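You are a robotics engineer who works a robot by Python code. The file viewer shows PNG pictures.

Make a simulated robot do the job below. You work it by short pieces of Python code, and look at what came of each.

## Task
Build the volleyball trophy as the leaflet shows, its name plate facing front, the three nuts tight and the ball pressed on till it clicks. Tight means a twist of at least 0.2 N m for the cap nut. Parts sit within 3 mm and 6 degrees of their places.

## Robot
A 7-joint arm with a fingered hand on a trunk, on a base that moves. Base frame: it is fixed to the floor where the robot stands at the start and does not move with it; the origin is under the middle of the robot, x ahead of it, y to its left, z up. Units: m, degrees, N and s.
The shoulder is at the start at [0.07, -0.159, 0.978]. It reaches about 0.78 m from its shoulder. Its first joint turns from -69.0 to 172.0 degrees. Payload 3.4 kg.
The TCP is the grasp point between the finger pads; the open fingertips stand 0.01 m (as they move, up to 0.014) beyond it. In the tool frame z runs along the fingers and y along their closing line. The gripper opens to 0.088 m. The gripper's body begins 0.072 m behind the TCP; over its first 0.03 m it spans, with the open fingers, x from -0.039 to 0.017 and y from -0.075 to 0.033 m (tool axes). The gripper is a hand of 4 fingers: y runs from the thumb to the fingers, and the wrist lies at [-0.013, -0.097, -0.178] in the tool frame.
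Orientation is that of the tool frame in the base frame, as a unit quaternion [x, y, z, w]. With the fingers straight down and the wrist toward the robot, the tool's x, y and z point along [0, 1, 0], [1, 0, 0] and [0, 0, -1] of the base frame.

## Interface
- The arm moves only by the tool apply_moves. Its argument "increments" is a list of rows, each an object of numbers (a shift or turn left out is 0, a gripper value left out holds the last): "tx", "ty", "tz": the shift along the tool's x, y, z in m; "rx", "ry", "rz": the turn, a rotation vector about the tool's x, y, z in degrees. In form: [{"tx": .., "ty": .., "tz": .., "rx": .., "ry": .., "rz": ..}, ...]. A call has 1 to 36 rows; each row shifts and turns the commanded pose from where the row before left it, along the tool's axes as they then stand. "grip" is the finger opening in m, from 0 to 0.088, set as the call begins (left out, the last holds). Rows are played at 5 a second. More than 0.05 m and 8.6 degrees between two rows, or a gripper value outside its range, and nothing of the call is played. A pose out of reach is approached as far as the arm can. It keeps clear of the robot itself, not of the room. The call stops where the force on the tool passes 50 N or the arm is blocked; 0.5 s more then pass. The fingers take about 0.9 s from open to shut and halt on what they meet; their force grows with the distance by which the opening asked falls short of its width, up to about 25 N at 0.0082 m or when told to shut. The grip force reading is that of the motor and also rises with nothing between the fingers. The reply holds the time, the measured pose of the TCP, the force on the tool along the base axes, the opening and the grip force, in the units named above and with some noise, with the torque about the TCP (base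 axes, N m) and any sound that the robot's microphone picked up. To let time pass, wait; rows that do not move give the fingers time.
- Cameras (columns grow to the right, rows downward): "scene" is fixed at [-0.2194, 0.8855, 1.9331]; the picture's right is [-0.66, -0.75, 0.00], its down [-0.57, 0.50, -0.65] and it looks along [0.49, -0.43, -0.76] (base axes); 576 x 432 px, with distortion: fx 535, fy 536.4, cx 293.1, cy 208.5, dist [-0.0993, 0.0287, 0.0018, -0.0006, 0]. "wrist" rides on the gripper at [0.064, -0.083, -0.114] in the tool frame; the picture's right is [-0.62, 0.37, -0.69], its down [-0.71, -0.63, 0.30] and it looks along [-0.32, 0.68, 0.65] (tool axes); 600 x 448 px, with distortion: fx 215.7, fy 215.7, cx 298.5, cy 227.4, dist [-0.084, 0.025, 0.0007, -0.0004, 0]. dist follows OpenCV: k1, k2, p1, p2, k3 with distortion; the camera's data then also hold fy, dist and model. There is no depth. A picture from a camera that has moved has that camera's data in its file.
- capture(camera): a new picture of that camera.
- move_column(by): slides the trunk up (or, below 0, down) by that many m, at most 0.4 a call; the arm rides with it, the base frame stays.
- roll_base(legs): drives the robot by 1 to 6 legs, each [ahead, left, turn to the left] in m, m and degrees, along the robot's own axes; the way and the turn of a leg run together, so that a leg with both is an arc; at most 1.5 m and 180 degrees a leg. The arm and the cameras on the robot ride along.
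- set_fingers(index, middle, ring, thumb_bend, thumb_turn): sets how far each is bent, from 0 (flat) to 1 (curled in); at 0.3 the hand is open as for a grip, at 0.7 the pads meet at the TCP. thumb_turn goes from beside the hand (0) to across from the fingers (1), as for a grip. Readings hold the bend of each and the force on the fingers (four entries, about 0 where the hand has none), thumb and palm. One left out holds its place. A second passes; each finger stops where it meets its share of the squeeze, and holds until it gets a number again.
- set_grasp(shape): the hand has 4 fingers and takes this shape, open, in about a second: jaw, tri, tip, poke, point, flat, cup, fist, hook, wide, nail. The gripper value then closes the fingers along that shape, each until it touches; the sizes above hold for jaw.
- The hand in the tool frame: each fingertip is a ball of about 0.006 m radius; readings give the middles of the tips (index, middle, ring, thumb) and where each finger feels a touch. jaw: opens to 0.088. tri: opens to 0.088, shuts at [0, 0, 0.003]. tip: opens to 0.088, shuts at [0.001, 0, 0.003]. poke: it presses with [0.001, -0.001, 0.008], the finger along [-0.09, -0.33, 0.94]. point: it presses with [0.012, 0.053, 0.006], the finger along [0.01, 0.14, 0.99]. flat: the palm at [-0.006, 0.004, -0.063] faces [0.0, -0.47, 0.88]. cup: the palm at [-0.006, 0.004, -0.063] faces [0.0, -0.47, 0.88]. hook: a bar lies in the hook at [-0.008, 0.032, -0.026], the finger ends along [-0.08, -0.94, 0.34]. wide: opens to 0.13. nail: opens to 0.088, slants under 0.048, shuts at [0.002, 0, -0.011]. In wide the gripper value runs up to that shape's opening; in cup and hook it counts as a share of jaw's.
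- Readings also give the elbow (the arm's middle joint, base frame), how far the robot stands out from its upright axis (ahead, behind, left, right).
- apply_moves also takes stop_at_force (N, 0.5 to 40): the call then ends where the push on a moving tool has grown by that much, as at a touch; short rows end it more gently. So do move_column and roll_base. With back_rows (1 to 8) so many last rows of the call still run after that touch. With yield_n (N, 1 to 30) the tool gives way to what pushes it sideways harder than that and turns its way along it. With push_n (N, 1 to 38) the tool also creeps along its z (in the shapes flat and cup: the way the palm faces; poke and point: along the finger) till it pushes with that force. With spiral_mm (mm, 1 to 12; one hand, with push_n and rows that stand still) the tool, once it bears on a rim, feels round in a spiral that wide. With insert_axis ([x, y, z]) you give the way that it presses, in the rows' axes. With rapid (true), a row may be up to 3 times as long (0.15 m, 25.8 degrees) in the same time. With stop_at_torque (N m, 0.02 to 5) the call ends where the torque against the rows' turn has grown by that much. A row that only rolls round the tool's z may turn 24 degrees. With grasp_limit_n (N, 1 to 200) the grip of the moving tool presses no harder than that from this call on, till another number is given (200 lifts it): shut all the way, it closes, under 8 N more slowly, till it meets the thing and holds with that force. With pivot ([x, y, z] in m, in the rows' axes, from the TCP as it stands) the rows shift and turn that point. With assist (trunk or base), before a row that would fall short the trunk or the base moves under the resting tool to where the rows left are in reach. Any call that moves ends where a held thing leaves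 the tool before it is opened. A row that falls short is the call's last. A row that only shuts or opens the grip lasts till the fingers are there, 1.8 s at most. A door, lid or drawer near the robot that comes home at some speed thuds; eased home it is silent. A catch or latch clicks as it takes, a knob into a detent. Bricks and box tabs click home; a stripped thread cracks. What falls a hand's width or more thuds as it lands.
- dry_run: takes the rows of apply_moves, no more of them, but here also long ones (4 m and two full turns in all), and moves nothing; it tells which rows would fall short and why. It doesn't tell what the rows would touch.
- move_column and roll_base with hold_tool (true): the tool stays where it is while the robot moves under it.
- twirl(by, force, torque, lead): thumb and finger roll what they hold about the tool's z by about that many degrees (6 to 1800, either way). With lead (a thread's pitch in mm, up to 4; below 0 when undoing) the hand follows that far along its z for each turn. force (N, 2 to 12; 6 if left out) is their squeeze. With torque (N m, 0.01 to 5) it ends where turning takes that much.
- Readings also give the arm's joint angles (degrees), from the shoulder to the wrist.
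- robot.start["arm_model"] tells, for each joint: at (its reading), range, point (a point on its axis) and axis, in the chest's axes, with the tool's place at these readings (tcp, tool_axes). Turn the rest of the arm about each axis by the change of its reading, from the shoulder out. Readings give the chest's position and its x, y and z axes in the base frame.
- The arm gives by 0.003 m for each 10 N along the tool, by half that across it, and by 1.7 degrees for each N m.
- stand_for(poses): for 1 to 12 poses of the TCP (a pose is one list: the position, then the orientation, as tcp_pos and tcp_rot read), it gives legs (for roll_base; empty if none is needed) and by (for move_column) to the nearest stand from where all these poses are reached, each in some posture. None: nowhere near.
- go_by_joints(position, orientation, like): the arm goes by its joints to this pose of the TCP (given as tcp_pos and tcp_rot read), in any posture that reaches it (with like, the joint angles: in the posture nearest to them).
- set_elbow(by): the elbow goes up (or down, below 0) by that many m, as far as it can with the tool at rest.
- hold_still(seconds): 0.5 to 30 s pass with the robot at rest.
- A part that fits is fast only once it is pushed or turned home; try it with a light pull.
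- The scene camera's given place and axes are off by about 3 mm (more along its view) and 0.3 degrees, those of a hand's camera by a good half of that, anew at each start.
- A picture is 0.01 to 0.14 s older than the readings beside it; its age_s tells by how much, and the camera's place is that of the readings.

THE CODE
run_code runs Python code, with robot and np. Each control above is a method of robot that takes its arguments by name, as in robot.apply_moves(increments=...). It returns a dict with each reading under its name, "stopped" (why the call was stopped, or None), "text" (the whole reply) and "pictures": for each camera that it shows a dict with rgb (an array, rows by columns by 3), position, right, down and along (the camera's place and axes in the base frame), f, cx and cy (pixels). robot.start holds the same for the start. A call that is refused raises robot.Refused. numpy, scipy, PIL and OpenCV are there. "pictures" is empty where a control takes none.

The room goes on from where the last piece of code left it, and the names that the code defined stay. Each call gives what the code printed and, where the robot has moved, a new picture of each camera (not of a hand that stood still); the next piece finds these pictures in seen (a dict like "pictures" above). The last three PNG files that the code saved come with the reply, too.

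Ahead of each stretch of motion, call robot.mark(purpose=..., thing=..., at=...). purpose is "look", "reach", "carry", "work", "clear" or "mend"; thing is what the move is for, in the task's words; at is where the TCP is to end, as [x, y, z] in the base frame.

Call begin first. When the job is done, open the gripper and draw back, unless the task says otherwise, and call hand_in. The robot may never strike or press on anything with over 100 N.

Request:
begin()

```text
The code runs in /workdir/runs/start0.
time: 0.0
tcp_pos: [0.5808, -0.0656, 1.0419]
tcp_rot: [0.707, 0.707, 0.0, 0.0]
contact_force: [0.0, 0.2, 0.1]
ft_torque: [-0.01, -0.02, 0.04]
gripper_width: 0.0874
finger_force: 0.0
shape: jaw
bend: [0.3, 0.3, 0.3, 0.3, 0.97]
finger forces: [0.0, 0.0, 0.0, 0.1, 0.1, 0.0]
fingertips: [[0.0047, 0.0488, 0.0019], [-0.0089, 0.0492, 0.0034], [-0.0232, 0.0499, 0.0004], [0.0, -0.0496, 0.001]]
joint angles: [159.5, -5.2, 9.1, 76.2, -6.7, -46.5, 13.9]
elbow: [0.1932, -0.1274, 1.2265]
trunk travel left (down, up): [-0.6, 0.24]
robot x, y, heading: [-0.0019, -0.003, -0.1]
stands out: [0.644, 0.225, 0.227, 0.227]
chest position: [0.0012, -0.001, 0.9778]
chest axes: [[1.0, 0.0, -0.0006], [0.0, 1.0, 0.0006], [0.0006, -0.0006, 1.0]]
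at 0 s; pictures: scene, wrist
```

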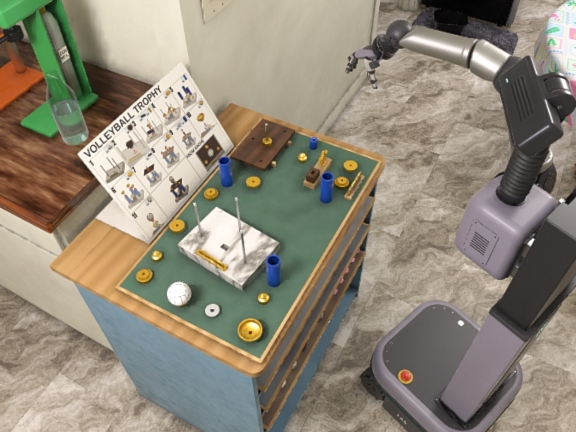

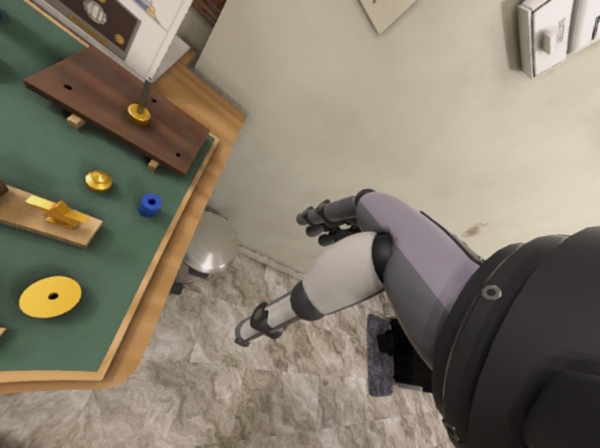

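```python
from PIL import Image
import cv2, os
print(robot.start.keys())
print(robot.start['arm_model'])
for k,p in robot.start['pictures'].items():
    print(k,{a:b for a,b in p.items() if a!='rgb'})
def up(rgb,box,s,name):
    im=Image.fromarray(rgb).crop(box)
    im=im.resize((int(im.width*s),int(im.height*s)),Image.LANCZOS); im.save(name)
sc=robot.start['pictures']['scene']['rgb']
up(sc,(70,55,250,250),6,'a.png')
up(sc,(110,110,390,370),4.5,'b.png')
up(robot.start['pictures']['wrist']['rgb'],(0,0,300,400),3,'c.png')
print(os.getcwd(), os.listdir('.'))
```

```text
dict_keys(['stopped', 'text', 'time', 'tcp_pos', 'tcp_rot', 'contact_force', 'ft_torque', 'gripper_width', 'finger_force', 'shape', 'bend', 'finger forces', 'fingertips', 'joint angles', 'elbow', 'trunk travel left (down, up)', 'robot x, y, heading', 'stands out', 'chest position', 'chest axes', 'pictures', 'arm_model'])
{'at': [159.54, -5.22, 9.09, 76.17, -6.71, -46.54, 13.9], 'range': [[-66.0, 170.0], [-23.0, 147.0], [-147.0, 147.0], [2.0, 144.0], [-164.0, 164.0], [-115.0, 115.0], [-172.0, 172.0]], 'point': [[0.0695, -0.0916, 0.0004], [0.0695, -0.1582, 0.0004], [0.0986, -0.1505, 0.0787], [0.193, -0.1281, 0.2512], [0.2877, -0.1103, 0.2679], [0.4818, -0.0757, 0.243], [0.5149, -0.0757, 0.1991]], 'axis': [[0.0, -1.0, 0.0006], [0.9371, -0.0002, -0.349], [0.3476, 0.0915, 0.9332], [-0.1794, 0.9833, -0.0296], [0.9767, 0.1744, -0.1248], [0.1919, -0.9706, 0.1453], [0.6023, -0.0004, -0.7983]], 'slides': [False, False, False, False, False, False, False], 'tcp': [0.5788, -0.0632, 0.0653], 'tool_axes': [[-0.0001, 1.0, -0.0006], [1.0, 0.0001, 0.0006], [0.0006, -0.0006, -1.0]]}
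scene {'position': array([-0.2194,  0.8855,  1.9331]), 'right': array([-0.6583, -0.7528,  0.    ]), 'down': array([-0.5727,  0.5008, -0.649 ]), 'along': array([ 0.4885, -0.4272, -0.7608]), 'f': 535.0, 'cx': 293.1, 'cy': 208.5, 'fy': 536.4, 'dist': array([-0.0993,  0.0287,  0.0018, -0.0006,  0.    ]), 'model': 'radial', 'age_s': 0.029}
wrist {'position': array([ 4.9720e-01, -2.0000e-04,  1.1563e+00]), 'right': array([ 0.3682, -0.6204,  0.6924]), 'down': array([-0.6307, -0.7139, -0.3043]), 'along': array([ 0.6831, -0.3246, -0.6541]), 'f': 215.7, 'cx': 298.5, 'cy': 227.4, 'fy': 215.7, 'dist': array([-0.084 ,  0.025 ,  0.0007, -0.0004,  0.    ]), 'model': 'radial', 'age_s': 0.033}
/workdir/runs/start0 ['now.json', '.link', '.new', 'a.png', '.mark', 'c.png', '.shown', 'printed.txt', 'pics', 'b.png']
at 0 s; pictures: a.png, b.png, c.png
```

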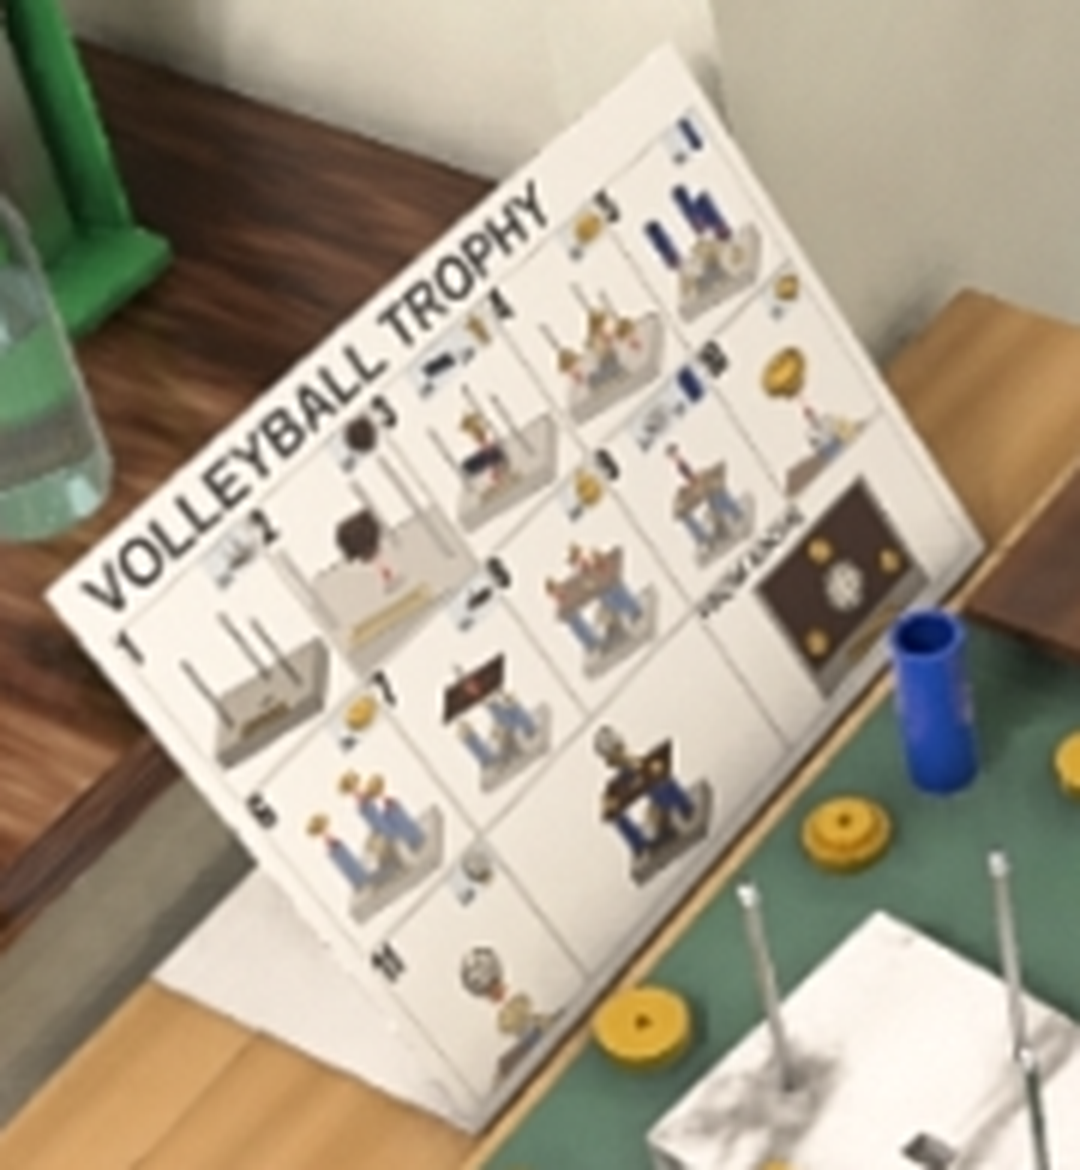

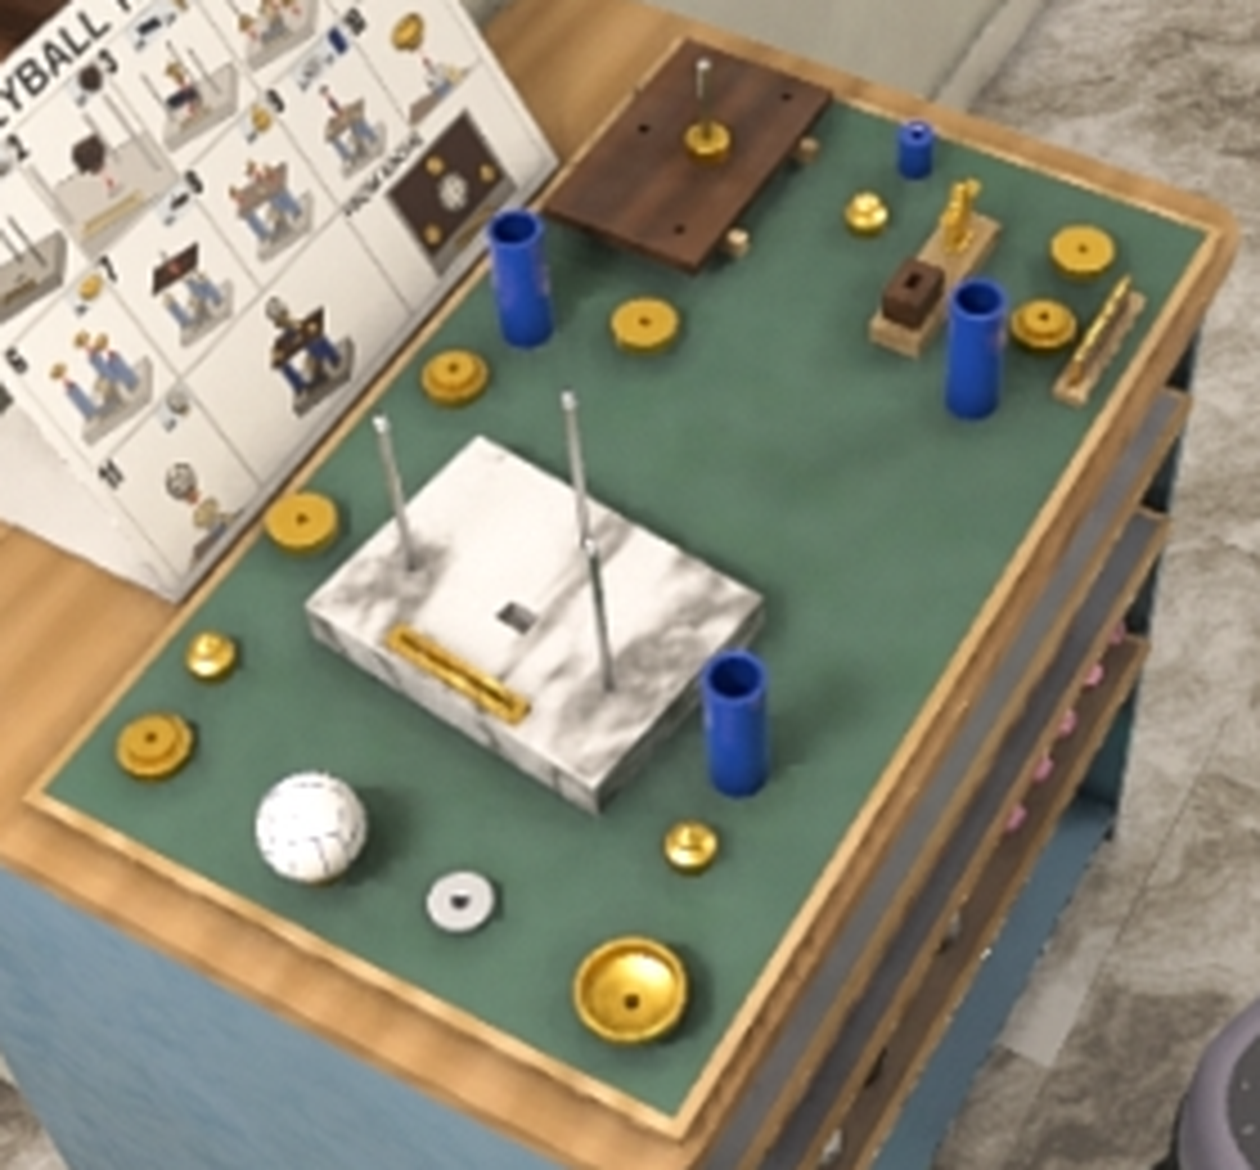

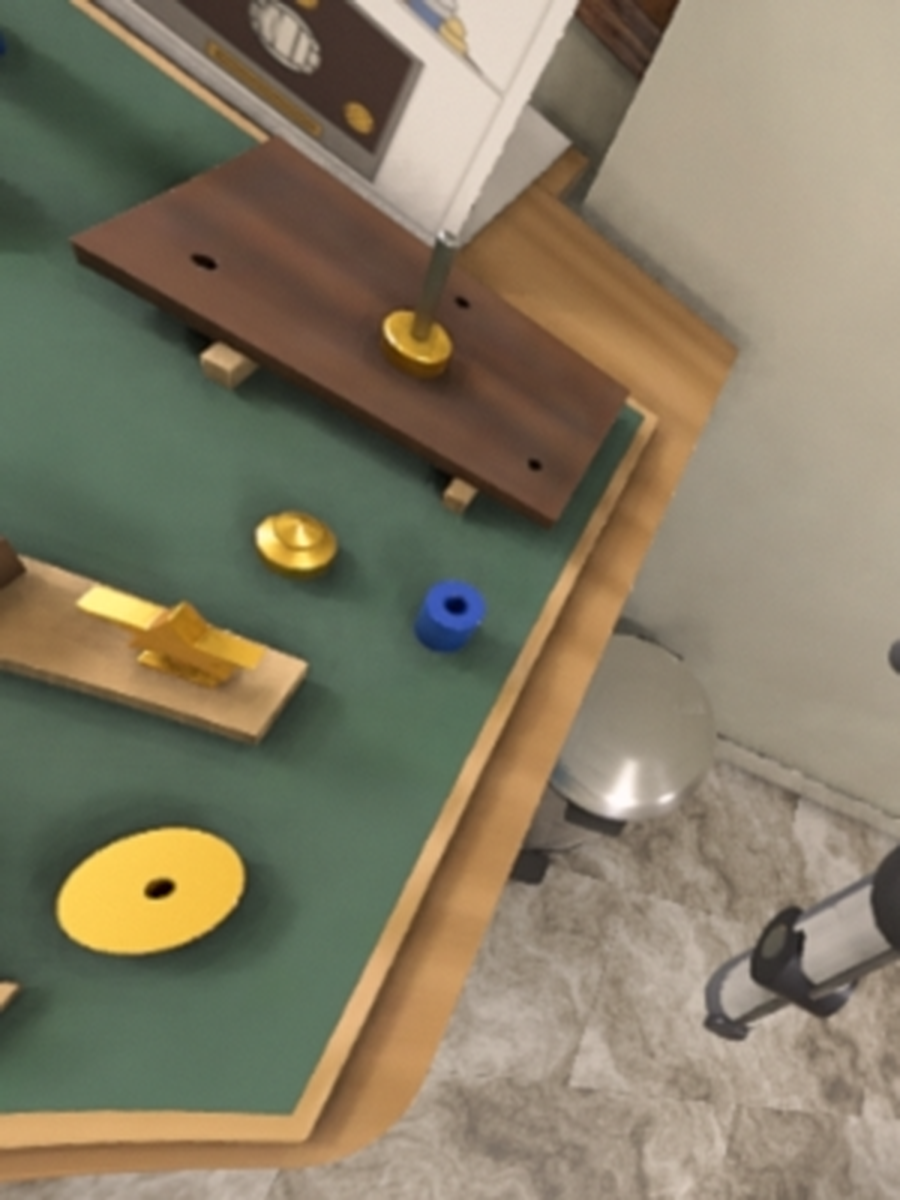

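```python
from scipy.spatial.transform import Rotation as Rot
from scipy.optimize import least_squares
np.set_printoptions(precision=4,suppress=True,linewidth=160)
def KD(p): return np.array([[p['f'],0,p['cx']],[0,p.get('fy',p['f']),p['cy']],[0,0,1.]]),np.array(p['dist'],float)
def Rc(p):
    M=np.array([p['right'],p['down'],p['along']],float).T
    u,s,vt=np.linalg.svd(M); return u@vt
def proj(p,X):
    X=np.atleast_2d(np.array(X,float)); c=(X-p['position'])@Rc(p)
    K,D=KD(p); x=c[:,0]/c[:,2]; y=c[:,1]/c[:,2]; r2=x*x+y*y
    k=1+D[0]*r2+D[1]*r2*r2+D[4]*r2**3
    xd=x*k+2*D[2]*x*y+D[3]*(r2+2*x*x); yd=y*k+D[2]*(r2+2*y*y)+2*D[3]*x*y
    o=np.c_[K[0,0]*xd+K[0,2],K[1,1]*yd+K[1,2]]
    return o[0] if len(o)==1 else o
def ray(p,uv):
    K,D=KD(p)
    n=cv2.undistortPointsIter(np.array(uv,float).reshape(-1,1,2),K,D,None,None,(cv2.TERM_CRITERIA_COUNT|cv2.TERM_CRITERIA_EPS,100,1e-10)).reshape(-1,2)
    d=np.c_[n,np.ones(len(n))]@Rc(p).T; d/=np.linalg.norm(d,axis=1)[:,None]
    return d[0] if len(d)==1 else d
def onz(p,uv,z):
    d=np.atleast_2d(ray(p,uv)); t=(z-p['position'][2])/d[:,2]; o=p['position']+d*t[:,None]
    return o[0] if len(o)==1 else o
def tri(obs):
    A=np.zeros((3,3));b=np.zeros(3)
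    for p,uv in obs:
        d=ray(p,uv);M=np.eye(3)-np.outer(d,d);A+=M;b+=M@p['position']
    X=np.linalg.solve(A,b)
    return X,[np.round(proj(p,X)-uv,1) for p,uv in obs]
def avg(cam,n=6):
    ps=[robot.capture(camera=cam)['pictures'][cam] for i in range(n)]
    p=dict(ps[-1]); p['rgb']=np.clip(np.mean([q['rgb'].astype(float) for q in ps],0)+.5,0,255).astype(np.uint8)
    for k in ['position','right','down','along']: p[k]=np.mean([q[k] for q in ps],0)
    return p
from PIL import ImageDraw
def zoom(p,box,s,name,pts=None,grid=10):
    rgb=p['rgb'] if isinstance(p,dict) else p
    box=[int(b) for b in box]
    im=Image.fromarray(rgb).crop(box); im=im.resize((int(im.width*s),int(im.height*s)),Image.BICUBIC)
    d=ImageDraw.Draw(im)
    if grid:
        for u in range((box[0]//grid+1)*grid,box[2],grid):
            x=(u-box[0]+.5)*s; d.line([x,0,x,8],fill=(255,0,0)); d.text((x+2,8),str(u),fill=(255,0,0))
        for v in range((box[1]//grid+1)*grid,box[3],grid):
            y=(v-box[1]+.5)*s; d.line([0,y,8,y],fill=(255,0,0)); d.text((10,y-5),str(v),fill=(255,0,0))
    if pts is not None:
        for u,v in np.atleast_2d(pts):
            x=(u-box[0]+.5)*s;y=(v-box[1]+.5)*s; d.ellipse([x-1.5,y-1.5,x+1.5,y+1.5],fill=(255,0,255))
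    im.save(name)
S0=avg('scene',10); W0=avg('wrist',6)
zoom(S0,(220,105,385,215),8,'a.png')
zoom(S0,(115,180,295,360),7,'b.png')
zoom(W0,(0,30,240,390),4,'c.png',grid=20)
print(os.listdir('pics'))
```

```text
['001_scene.png', '016_wrist.json', '009_scene.png', '000_scene.png', '010_scene.png', '011_scene.png', '006_scene.png', '009_scene.json', '002_scene.png', '007_scene.png', '011_scene.json', '000_wrist.json', '000_scene.json', '001_wrist.json', '014_wrist.json', '005_scene.png', '001_wrist.png', '013_wrist.png', '017_wrist.json', '005_scene.json', '003_scene.json', '003_scene.png', '000_wrist.png', '006_scene.json', '014_wrist.png', '012_wrist.json', '012_wrist.png', '007_scene.json', '015_wrist.json', '008_scene.png', '017_wrist.png', '004_scene.json', '015_wrist.png', '010_scene.json', '016_wrist.png', '002_scene.json', '004_scene.png', '008_scene.json', '001_scene.json', '013_wrist.json']
at 0 s; pictures: a.png, b.png, c.png
```

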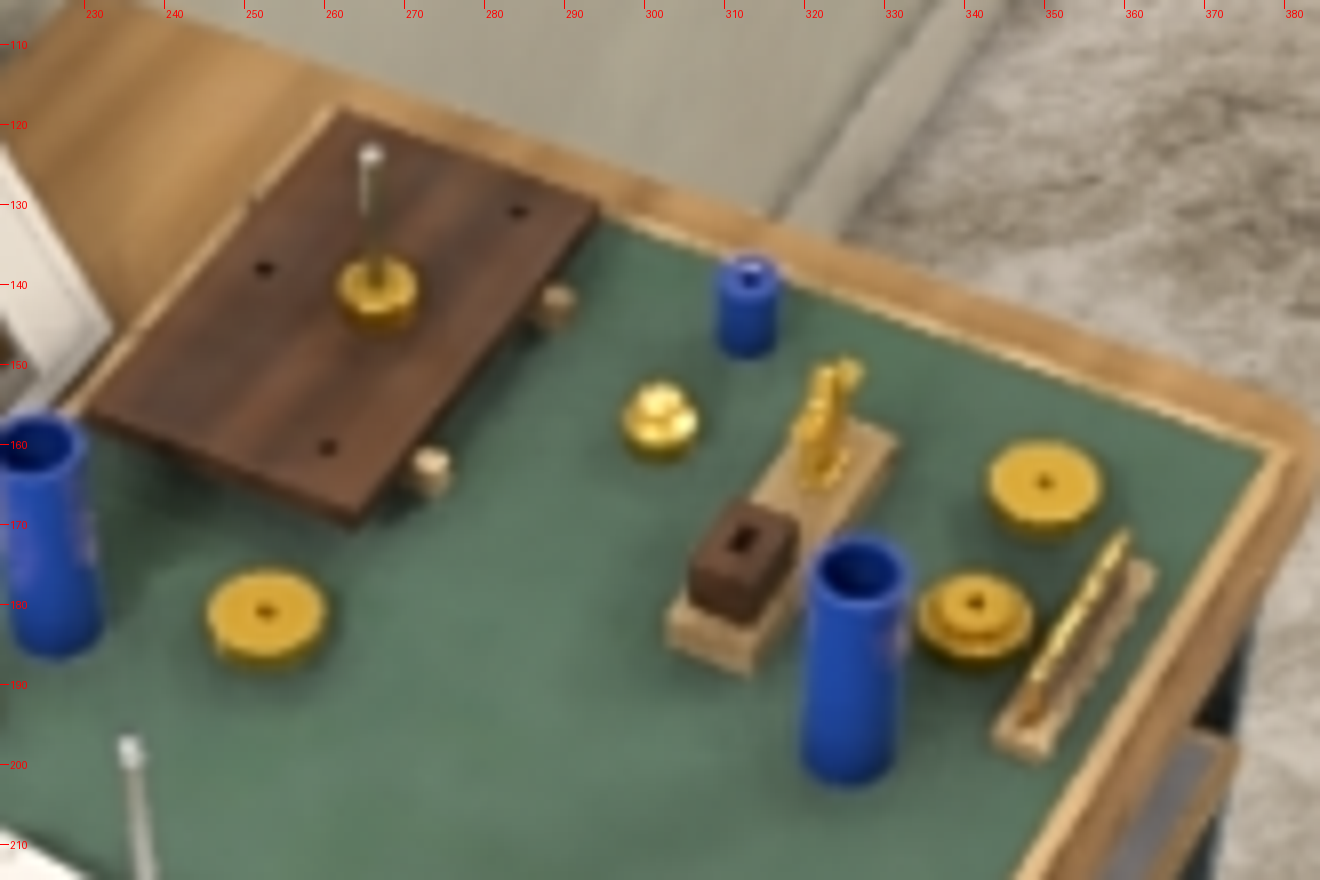

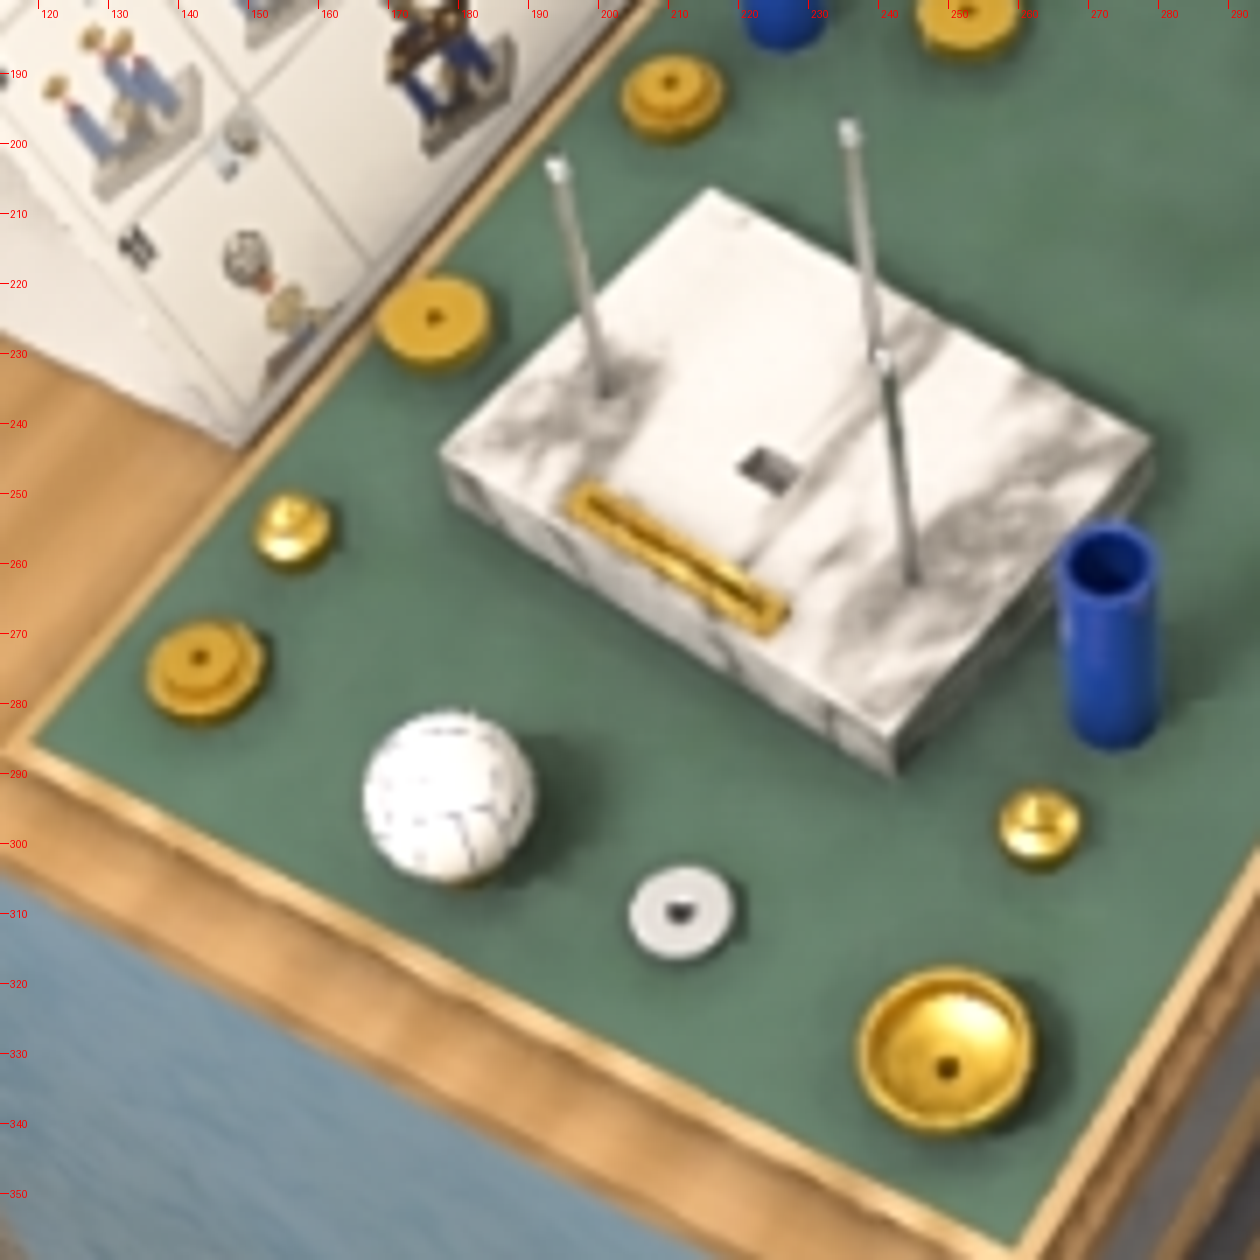

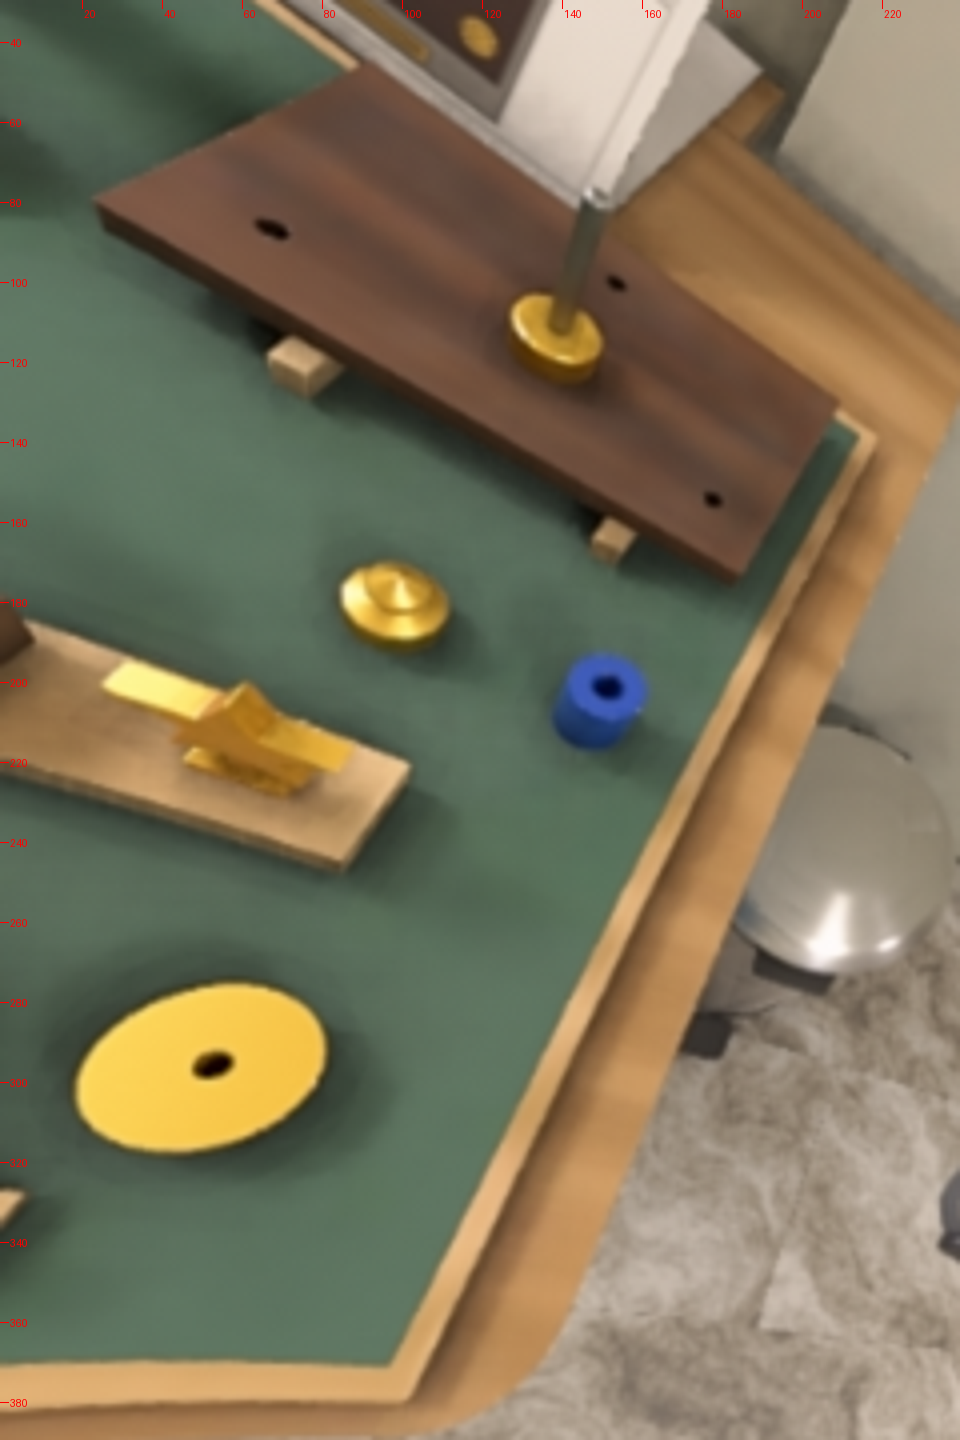

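```python
def zp(box,s,x,y): return np.array([box[0]+x/s-.5,box[1]+y/s-.5])
A=lambda x,y: zp((220,105),8,x,y); B=lambda x,y: zp((115,180),7,x,y); C=lambda x,y: zp((0,30),4,x,y)
pairs={'hole1':(A(328,447),C(272,229)),'hole2':(A(264,268),C(616,283)),'hole3':(A(518,211),C(713,499)),'studtop':(A(371,153),C(597,196)),
'spacer':(A(750,277),C(607,687)),'disc':(A(1045,483),C(213,1065)),'matcorner':(A(1268,455),C(390,1366)),'nut':(A(660,395),C(398,582)),'deckc':(A(355,514),C(95,201)),'deckc2':(A(600,203),C(838,403)),'deckc2b':(A(600,203),C(738,575))}
for k,(a,c) in pairs.items(): print(k,*tri([(S0,a),(W0,c)]))
```

```text
hole1 [0.6766 0.2254 0.8447] [array([0.5, 0.6]), array([ 1.3, -1.2])]
hole2 [0.7663 0.1841 0.845 ] [array([0.5, 0.8]), array([ 1.4, -1.2])]
hole3 [0.7251 0.0932 0.8483] [array([0.5, 0.7]), array([ 1.2, -1.2])]
studtop [0.72   0.1662 0.9209] [array([0.5, 0.9]), array([ 1.9, -1.5])]
spacer [0.6356 0.0562 0.8551] [array([0.4, 0.3]), array([ 0.7, -1.1])]
disc [0.5004 0.0375 0.8381] [array([-0.2, -0.1]), array([-0.3,  0.8])]
matcorner [ 0.4671 -0.0467  0.8224] [array([-0.6,  0. ]), array([-0.1,  1.8])]
nut [0.6184 0.1168 0.8453] [array([0.3, 0.3]), array([ 0.6, -0.9])]
deckc [0.6464 0.238  0.8425] [array([0.4, 0.4]), array([ 1.1, -1. ])]
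deckc2 [0.7123 0.0825 0.8977] [array([ -4.4, -10.3]), array([-19.7,  13.5])]
deckc2b [0.71   0.0649 0.8463] [array([0.5, 0.6]), array([ 1. , -1.2])]
at 0 s; pictures: none, as the robot has not moved
```

```python
Z0=0.822
for k,uv,h in [('mat1',A(1268,455),0),('mat2',B(28,742),0),('mat3',B(1018,1245),0),
('baseC1',B(711,187),.03),('baseC2',B(441,452),.03),('baseC3',B(890,738),.03),('baseC4',B(1152,438),.03),('baseC3b',B(893,778),0),
('sock',B(769,470),.03),('rodL',B(606,394),.03),('rodR',B(914,581),.03),('slot1',B(588,500),.036),('slot2',B(765,613),.036),
('capflat1',B(435,317),.012),('capflat2',A(266,611),.012),('capflat3',A(1045,483),.012),('capstep1',B(670,82),.012),('capstep2',B(199,657),.012),('capstep3',A(976,603),.012),
('nut1',B(293,528),.01),('nut2',B(1040,826),.01),('nut3',A(660,420),.01),('ball',B(449,796),.035),('white',B(680,912),.01),('cup',B(946,1049),.025),
('col1',B(1108,562),.1),('col2',A(860,571),.1),('col3',A(38,443),.1),('plinth',A(744,540),.04),('plate1',A(1030,715),.012),('plate2',A(1125,535),.04),('fig',A(822,475),.012)]:
    print(k,onz(S0,uv,Z0+h))
L=lambda x,y: zp((70,55),6,x,y)
lb=[onz(S0,L(478,1135),Z0),onz(S0,L(985,548),Z0)]
print(lb)
# leaflet rectangle
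uvs=np.array([L(46,596),L(668,42),L(985,548),L(478,1135)])
def corners(q):
    o=np.array([q[0],q[1],Z0]); e=np.array([np.sin(q[2]),-np.cos(q[2]),0]); n=np.array([np.cos(q[2]),np.sin(q[2]),0]); u=n*np.sin(q[3])+np.array([0,0,np.cos(q[3])])
    return np.array([o+u*q[5],o+u*q[5]+e*q[4],o+e*q[4],o])
r=least_squares(lambda q:(proj(S0,corners(q))-uvs).ravel(),[lb[0][0],lb[0][1],0,.3,.4,.3]); print(r.x,r.fun); LC=corners(r.x); print(LC)
def rect(p,C,w,h):
    a,b=np.meshgrid((np.arange(w)+.5)/w,(np.arange(h)+.5)/h)
    X=C[0]+a[...,None]*(C[1]-C[0])+b[...,None]*(C[3]-C[0])
    uv=proj(p,X.reshape(-1,3)).reshape(h,w,2).astype(np.float32)
    return cv2.remap(p['rgb'],uv[...,0],uv[...,1],cv2.INTER_CUBIC)
Image.fromarray(rect(S0,LC,1400,int(1400*r.x[5]/r.x[4]))).save('a.png')
def top(p,z,x0,x1,y0,y1,s=2000):
    return rect(p,np.array([[x1,y1,z],[x1,y0,z],[x0,y0,z],[x0,y1,z]]),int((y1-y0)*s),int((x1-x0)*s))
Image.fromarray(top(S0,Z0+.01,.35,.95,-.1,.8,1500)).save('b.png')
```

```text
mat1 [ 0.4663 -0.0484  0.822 ]
mat2 [0.59   0.7476 0.822 ]
mat3 [0.2166 0.602  0.822 ]
baseC1 [0.6163 0.428  0.852 ]
baseC2 [0.5784 0.5755 0.852 ]
baseC3 [0.3762 0.5268 0.852 ]
baseC4 [0.4146 0.3781 0.852 ]
baseC3b [0.3792 0.526  0.822 ]
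sock [0.4939 0.4907 0.852 ]
rodL [0.5608 0.5153 0.852 ]
rodR [0.4218 0.4811 0.852 ]
slot1 [0.5217 0.5493 0.858 ]
slot2 [0.4415 0.5305 0.858 ]
capflat1 [0.6466 0.5371 0.834 ]
capflat2 [0.6385 0.2868 0.834 ]
capflat3 [0.5024 0.0339 0.834 ]
capstep1 [0.6858 0.4004 0.834 ]
capstep2 [0.5725 0.685  0.834 ]
capstep3 [0.4762 0.0951 0.834 ]
nut1 [0.5998 0.6295 0.832 ]
nut2 [0.3261 0.5032 0.832 ]
nut3 [0.6204 0.1162 0.832 ]
ball [0.4524 0.6542 0.857 ]
white [0.3793 0.6151 0.832 ]
cup [0.2744 0.5834 0.847 ]
col1 [0.3443 0.4546 0.922 ]
col2 [0.4558 0.1769 0.922 ]
col3 [0.6818 0.3443 0.922 ]
plinth [0.5334 0.1551 0.862 ]
plate1 [0.4258 0.1184 0.834 ]
plate2 [0.4474 0.0527 0.862 ]
fig [0.5587 0.0923 0.834 ]
[array([0.6505, 0.6223, 0.822 ]), array([0.8012, 0.2331, 0.822 ])]
[0.6506 0.6221 0.3696 0.5249 0.4169 0.2964] [-0.0791  0.0555  0.0712 -0.0362 -0.062   0.0546  0.0738 -0.0752]
[[0.7891 0.6757 1.0785]
 [0.9397 0.287  1.0785]
 [0.8012 0.2334 0.822 ]
 [0.6506 0.6221 0.822 ]]
at 0 s; pictures: a.png, b.png
```

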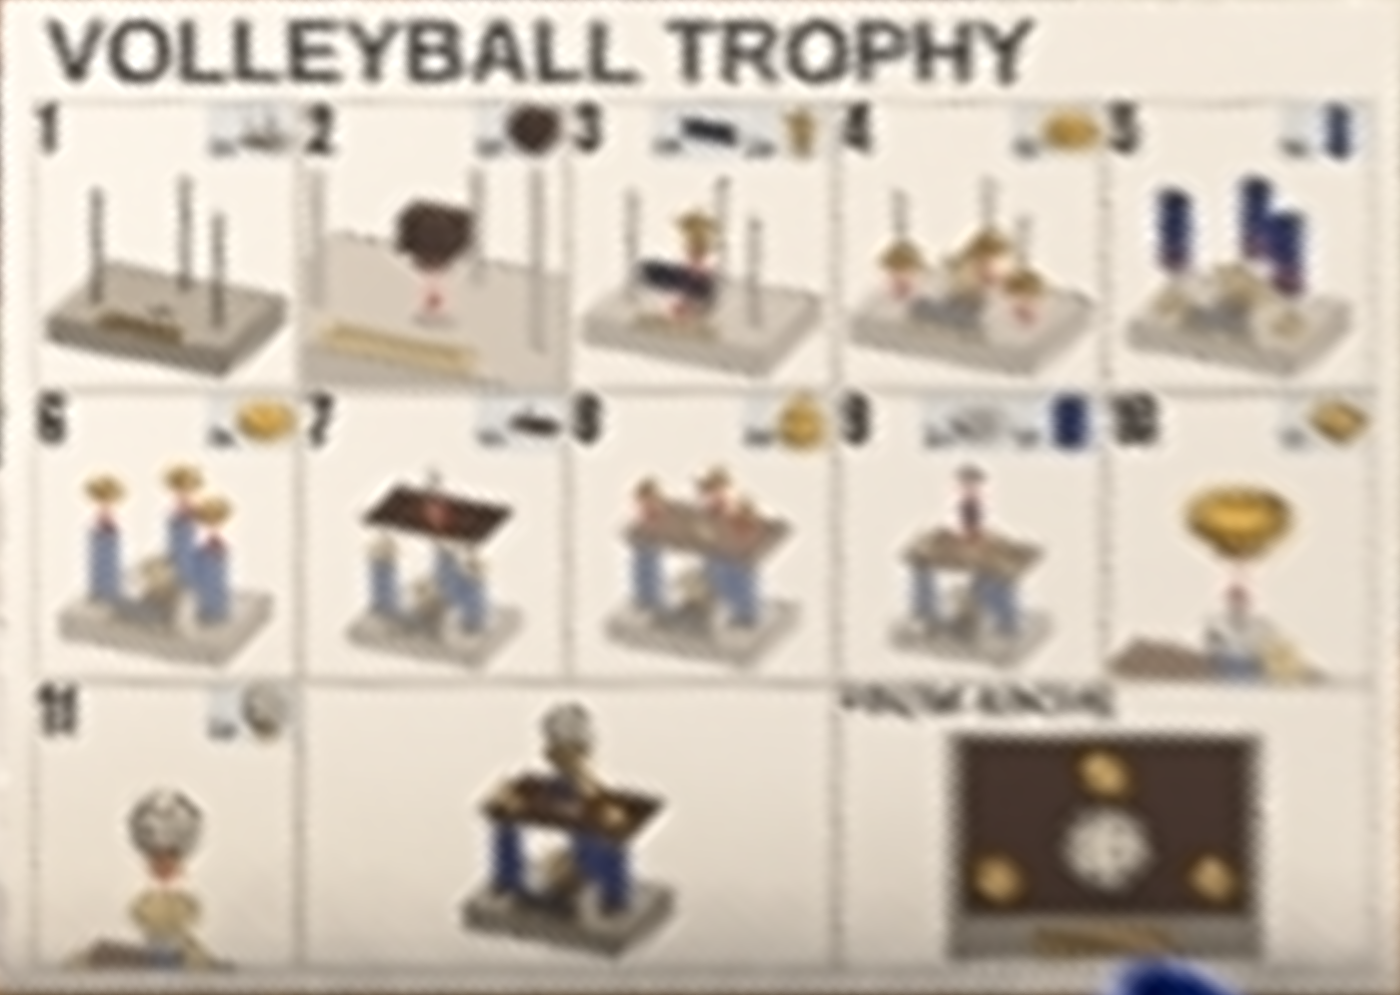

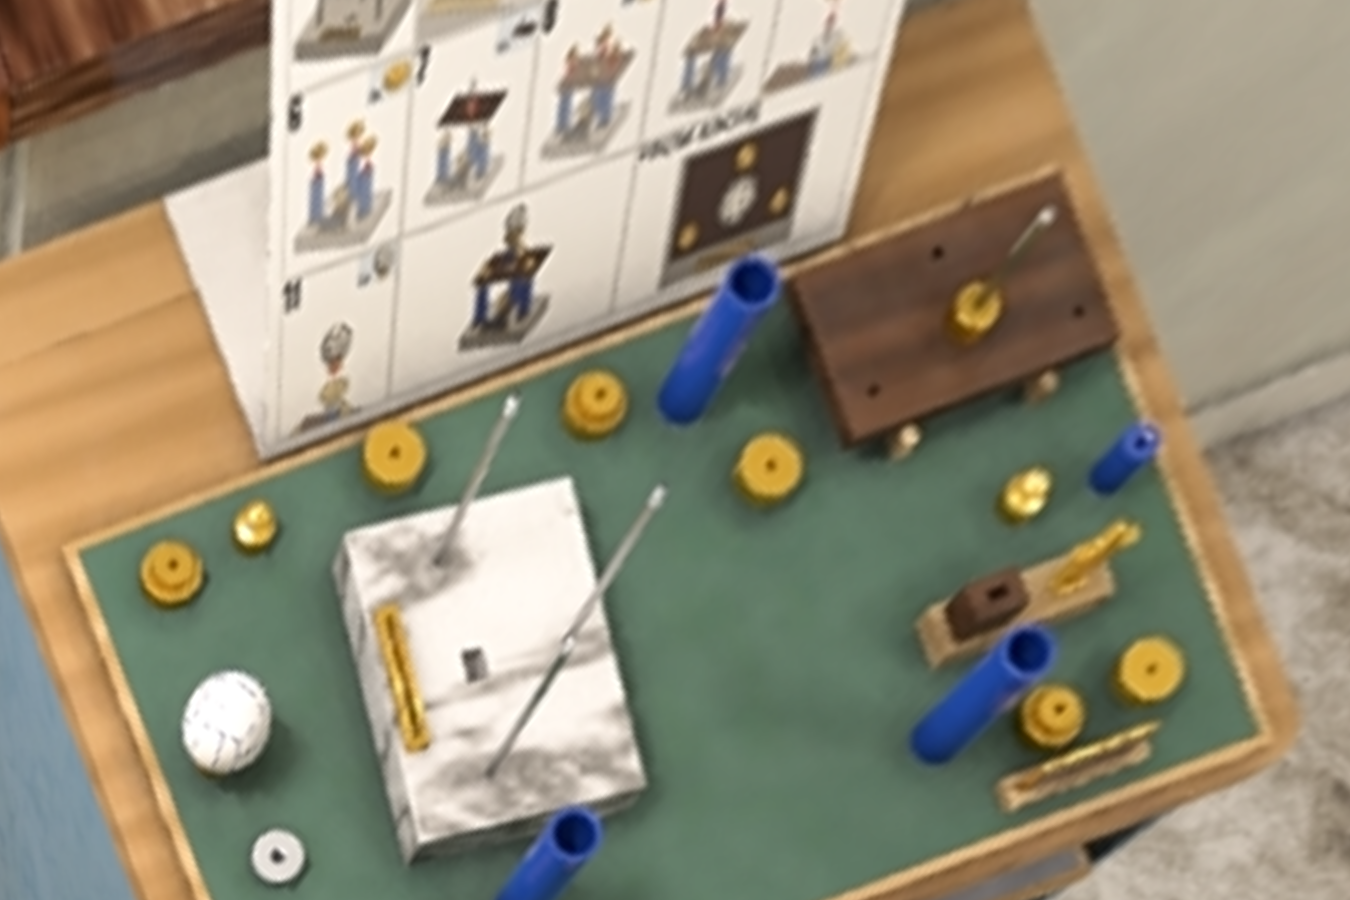

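```python
AM=robot.start['arm_model']
AX=np.array(AM['axis']);AX/=np.linalg.norm(AX,axis=1)[:,None];PT=np.array(AM['point']);Q0=np.array(AM['at']);RNG=np.array(AM['range'])
def fk(q,full=False):
    R=np.eye(3);t=np.zeros(3);ax=[];pt=[]
    for i in range(7):
        ax.append(R@AX[i]);pt.append(R@PT[i]+t)
        Ri=Rot.from_rotvec(AX[i]*np.radians(q[i]-Q0[i])).as_matrix()
        t=R@(PT[i]-Ri@PT[i])+t;R=R@Ri
    p=R@np.array(AM['tcp'])+t;M=R@np.array(AM['tool_axes']).T
    return (p,M,np.array(ax),np.array(pt)) if full else (p,M)
def Rz(d): return Rot.from_euler('z',d,degrees=True).as_matrix()
def Rdown(psi,tx=0,ty=0):
    M=Rz(psi)@np.array([[0,1,0],[1,0,0],[0,0,-1.]]).T
    return M@Rot.from_euler('xy',[tx,ty],degrees=True).as_matrix()
def ik(p,M,stand,q0=None,n=60):
    # stand: x,y,heading,chest z
    Rs=Rz(stand[2]);pc=Rs.T@(np.array(p)-[stand[0],stand[1],stand[3]]);Mc=Rs.T@M
    q=np.array(Q0 if q0 is None else q0,float)
    for it in range(n):
        a,B_,ax,pt=fk(q,True)
        e=np.r_[pc-a,0.2*Rot.from_matrix(Mc@B_.T).as_rotvec()]
        if np.linalg.norm(e)<2e-4:break
        J=np.r_[np.cross(ax,a-pt).T,0.2*ax.T]
        w=np.ones(7)
        for k in range(2):
            Jw=J*w;dq=w*(Jw.T@np.linalg.solve(Jw@Jw.T+4e-4*np.eye(6),e))
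            w[((q<=RNG[:,0]+.1)&(dq<0))|((q>=RNG[:,1]-.1)&(dq>0))]=0
        dq=np.degrees(dq);dq*=min(1,12/np.abs(dq).max());q=np.clip(q+dq,RNG[:,0],RNG[:,1])
    return q,np.linalg.norm(e)
def vert(p,uv,xy):
    d=ray(p,uv);o=p['position'];t=((np.array(xy)-o[:2])@d[:2])/(d[:2]@d[:2]);return o+t*d
print(vert(S0,B(556,163),[.5608,.5153]),vert(S0,B(884,355),[.4218,.4811]),onz(S0,B(849,127),.99))
for uv,ut in [(B(1112,715),B(1108,562)),(A(848,748),A(860,571)),(A(55,622),A(38,443))]:
    b=onz(S0,uv,Z0);print(b,vert(S0,ut,b[:2]))
nT=np.array([np.cos(np.radians(21)),np.sin(np.radians(21))]);eT=np.array([-nT[1],nT[0]])
tests={'plinth':([.533,.155,.85],21),'plinthP':([.494,.49,.865],-76.5),'plate':([.43,.09,.85],21),'plateP':([.48,.54,.87],-76.5),'plateUp':([.48,.54,1.05],-76.5),
'cs1':([.686,.40,.83],21),'cs2':([.5725,.685,.83],35),'cf1':([.647,.537,.83],21),'cs3':([.476,.095,.83],0),'cf3':([.502,.034,.83],0),'deck':([.72,.166,.86],21),'deckP':([.5,.47,1.0],-76.5),'cup':([.274,.583,.84],40),'nut2':([.326,.503,.83],21),'ball':([.5,.47,1.12],21),'spacer':([.636,.056,.84],0)}
for n_,s_,h_,z_ in [(.1,.3,21,1.08),(.1,.36,21,1.08),(.11,.33,21,1.12),(.11,.33,21,1.03)]:
    st=[*(n_*nT+s_*eT),h_,z_];print(np.round(st,3))
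    for k,(p,ps) in tests.items():
        q,e=ik(p,Rdown(ps),st);print('  ',k,np.round(q),round(e,4))
print(robot.stand_for(poses=[[*p,*Rot.from_matrix(Rdown(ps)).as_quat()] for p,ps in list(tests.values())[:12]])['text'])
```

```text
[0.5609 0.5155 0.9799] [0.4223 0.4818 0.9798] [0.5006 0.4356 0.99  ]
[0.3492 0.4525 0.822 ] [0.3484 0.4514 0.9146]
[0.4636 0.1686 0.822 ] [0.4636 0.1687 0.9102]
[0.6934 0.3402 0.822 ] [0.6921 0.3381 0.9105]
[-0.014  0.316 21.     1.08 ]
   plinth [156.  39. -22. 115. -31.   4. -13.] 0.0
   plinthP [119. -23.  14.  59. -32. -82. 136.] 0.0001
   plate [170.  34. -49. 132. -73.  18.  17.] 0.0001
   plateP [109. -23.  28.  42. -46. -95. 140.] 0.0001
   plateUp [ 122.  -23.   33.   28.  -46. -115.  126.] 0.0031
   cs1 [113.   6.   5.  60. -13. -16.   5.] 0.0
   cs2 [ 87. -23.  33.  11. -49. -42.  23.] 0.0072
   cf1 [107. -14.  -2.  47.  -8. -24.  21.] 0.0001
   cs3 [154.  29. -36. 128. -26.  22.   2.] 0.0
   cf3 [162.  42. -41. 116. -31.  11.  -6.] 0.0001
   deck [116.  41.  16.  55. -18. -28. -26.] 0.0
   deckP [136. -23.  10.  61. -23. -91. 123.] 0.0
   cup [146. -23.  46. 119.  64.  30. -42.] 0.0001
   nut2 [149. -23.  36. 128.  61.  29. -23.] 0.0001
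   ball [168.  -8.  11.  91.  -5. -39.  18.] 0.0
   spacer [139.  44. -16.  85. -24.  -7.  -5.] 0.0
[-0.036  0.372 21.     1.08 ]
   plinth [162.  51. -25. 106. -34.  -6. -21.] 0.0001
   plinthP [124. -23.   4.  70. -25. -72. 130.] 0.0002
   plate [ 168.   37.  -54.  120. -100.   23.   42.] 0.0001
   plateP [119. -23.  12.  59. -30. -81. 134.] 0.0001
   plateUp [ 134.  -23.   10.   49.  -23. -101.  119.] 0.0
   cs1 [111.  16.   9.  57. -15. -18.  -4.] 0.0
   cs2 [102. -20.   5.  37. -10. -28.  14.] 0.0001
   cf1 [109.  -6.   2.  53. -10. -20.  14.] 0.0
   cs3 [162.  41. -41. 118. -31.  12.  -5.] 0.0001
   cf3 [170.  53. -45. 104. -28.  -1. -18.] 0.0016
   deck [103.  43.  25.  33. -13. -40. -38.] 0.0002
   deckP [140. -23.  -0.  70. -17. -82. 115.] 0.0
   cup [152. -23.  38. 130.  40.  24. -17.] 0.0001
   nut2 [152. -23.  26. 136.  35.  27.  -0.] 0.0001
   ball [169.  -1.   7.  94.  -8. -38.  12.] 0.0
   spacer [135.  54.  -8.  70. -25. -17. -14.] 0.0
[-0.016  0.348 21.     1.12 ]
   plinth [152.  48. -23. 111. -36.   5. -16.] 0.0002
   plinthP [118. -23.   9.  67. -30. -72. 137.] 0.0001
   plate [170.  45. -53. 125. -74.  18.  10.] 0.0002
   plateP [112. -23.  19.  55. -38. -83. 142.] 0.0001
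   plateUp [132. -23.  18.  51. -29. -99. 128.] 0.0
   cs1 [108.  11.   7.  61. -15. -12.   2.] 0.0001
   cs2 [ 93. -23.   5.  28. -18. -29.  21.] 0.0001
   cf1 [105. -11.  -2.  52.  -9. -16.  19.] 0.0001
   cs3 [149.  38. -37. 122. -30.  25.   0.] 0.0
   cf3 [160.  52. -42. 109. -37.  11.  -6.] 0.0
   deck [107.  46.  24.  49. -19. -28. -33.] 0.0001
   deckP [137. -23.   7.  72. -21. -80. 124.] 0.0
   cup [138. -23.  41. 124.  48.  36. -29.] 0.0001
   nut2 [140. -23.  30. 131.  45.  37.  -9.] 0.0001
   ball [169.  -5.   9. 101.  -7. -30.  16.] 0.0001
   spacer [132.  53. -10.  78. -27.  -7.  -9.] 0.0
[-0.016  0.348 21.     1.03 ]
   plinth [170.  42. -27. 114. -30.  -8. -18.] 0.0001
   plinthP [131. -23.  10.  70. -25. -79. 130.] 0.0001
   plate [ 170.   22.  -56.  129.   77.  -28. -130.] 0.0001
   plateP [124. -23.  19.  57. -32. -89. 135.] 0.0001
   plateUp [ 131.  -23.   18.   33.  -32. -115.  118.] 0.0002
   cs1 [121.  11.   5.  66. -13. -19.   1.] 0.0
   cs2 [109. -23.   7.  39. -10. -32.  17.] 0.0001
   cf1 [118. -10.   2.  58.  -9. -23.  17.] 0.0
   cs3 [170.  31. -43. 126. -31.   9.  -1.] 0.0002
   cf3 [166.  35. -48. 113. -96.  10.  61.] 0.0001
   deck [122.  43.  13.  52. -17. -35. -30.] 0.0
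   deckP [144. -23.   4.  65. -18. -91. 115.] 0.0
   cup [166. -23.  45. 128.  65.  15. -37.] 0.0002
   nut2 [166. -23.  35. 136.  58.  16. -18.] 0.0002
   ball [170.   2.  16.  87. -17. -48.  21.] 0.0001
   spacer [149.  46. -19.  82. -24. -16. -10.] 0.0
legs: [[0.0, 0.225, 0.0], [0.0, 0.0, 90.0]]
by: 0.1
at 0 s; pictures: scene, wrist
```

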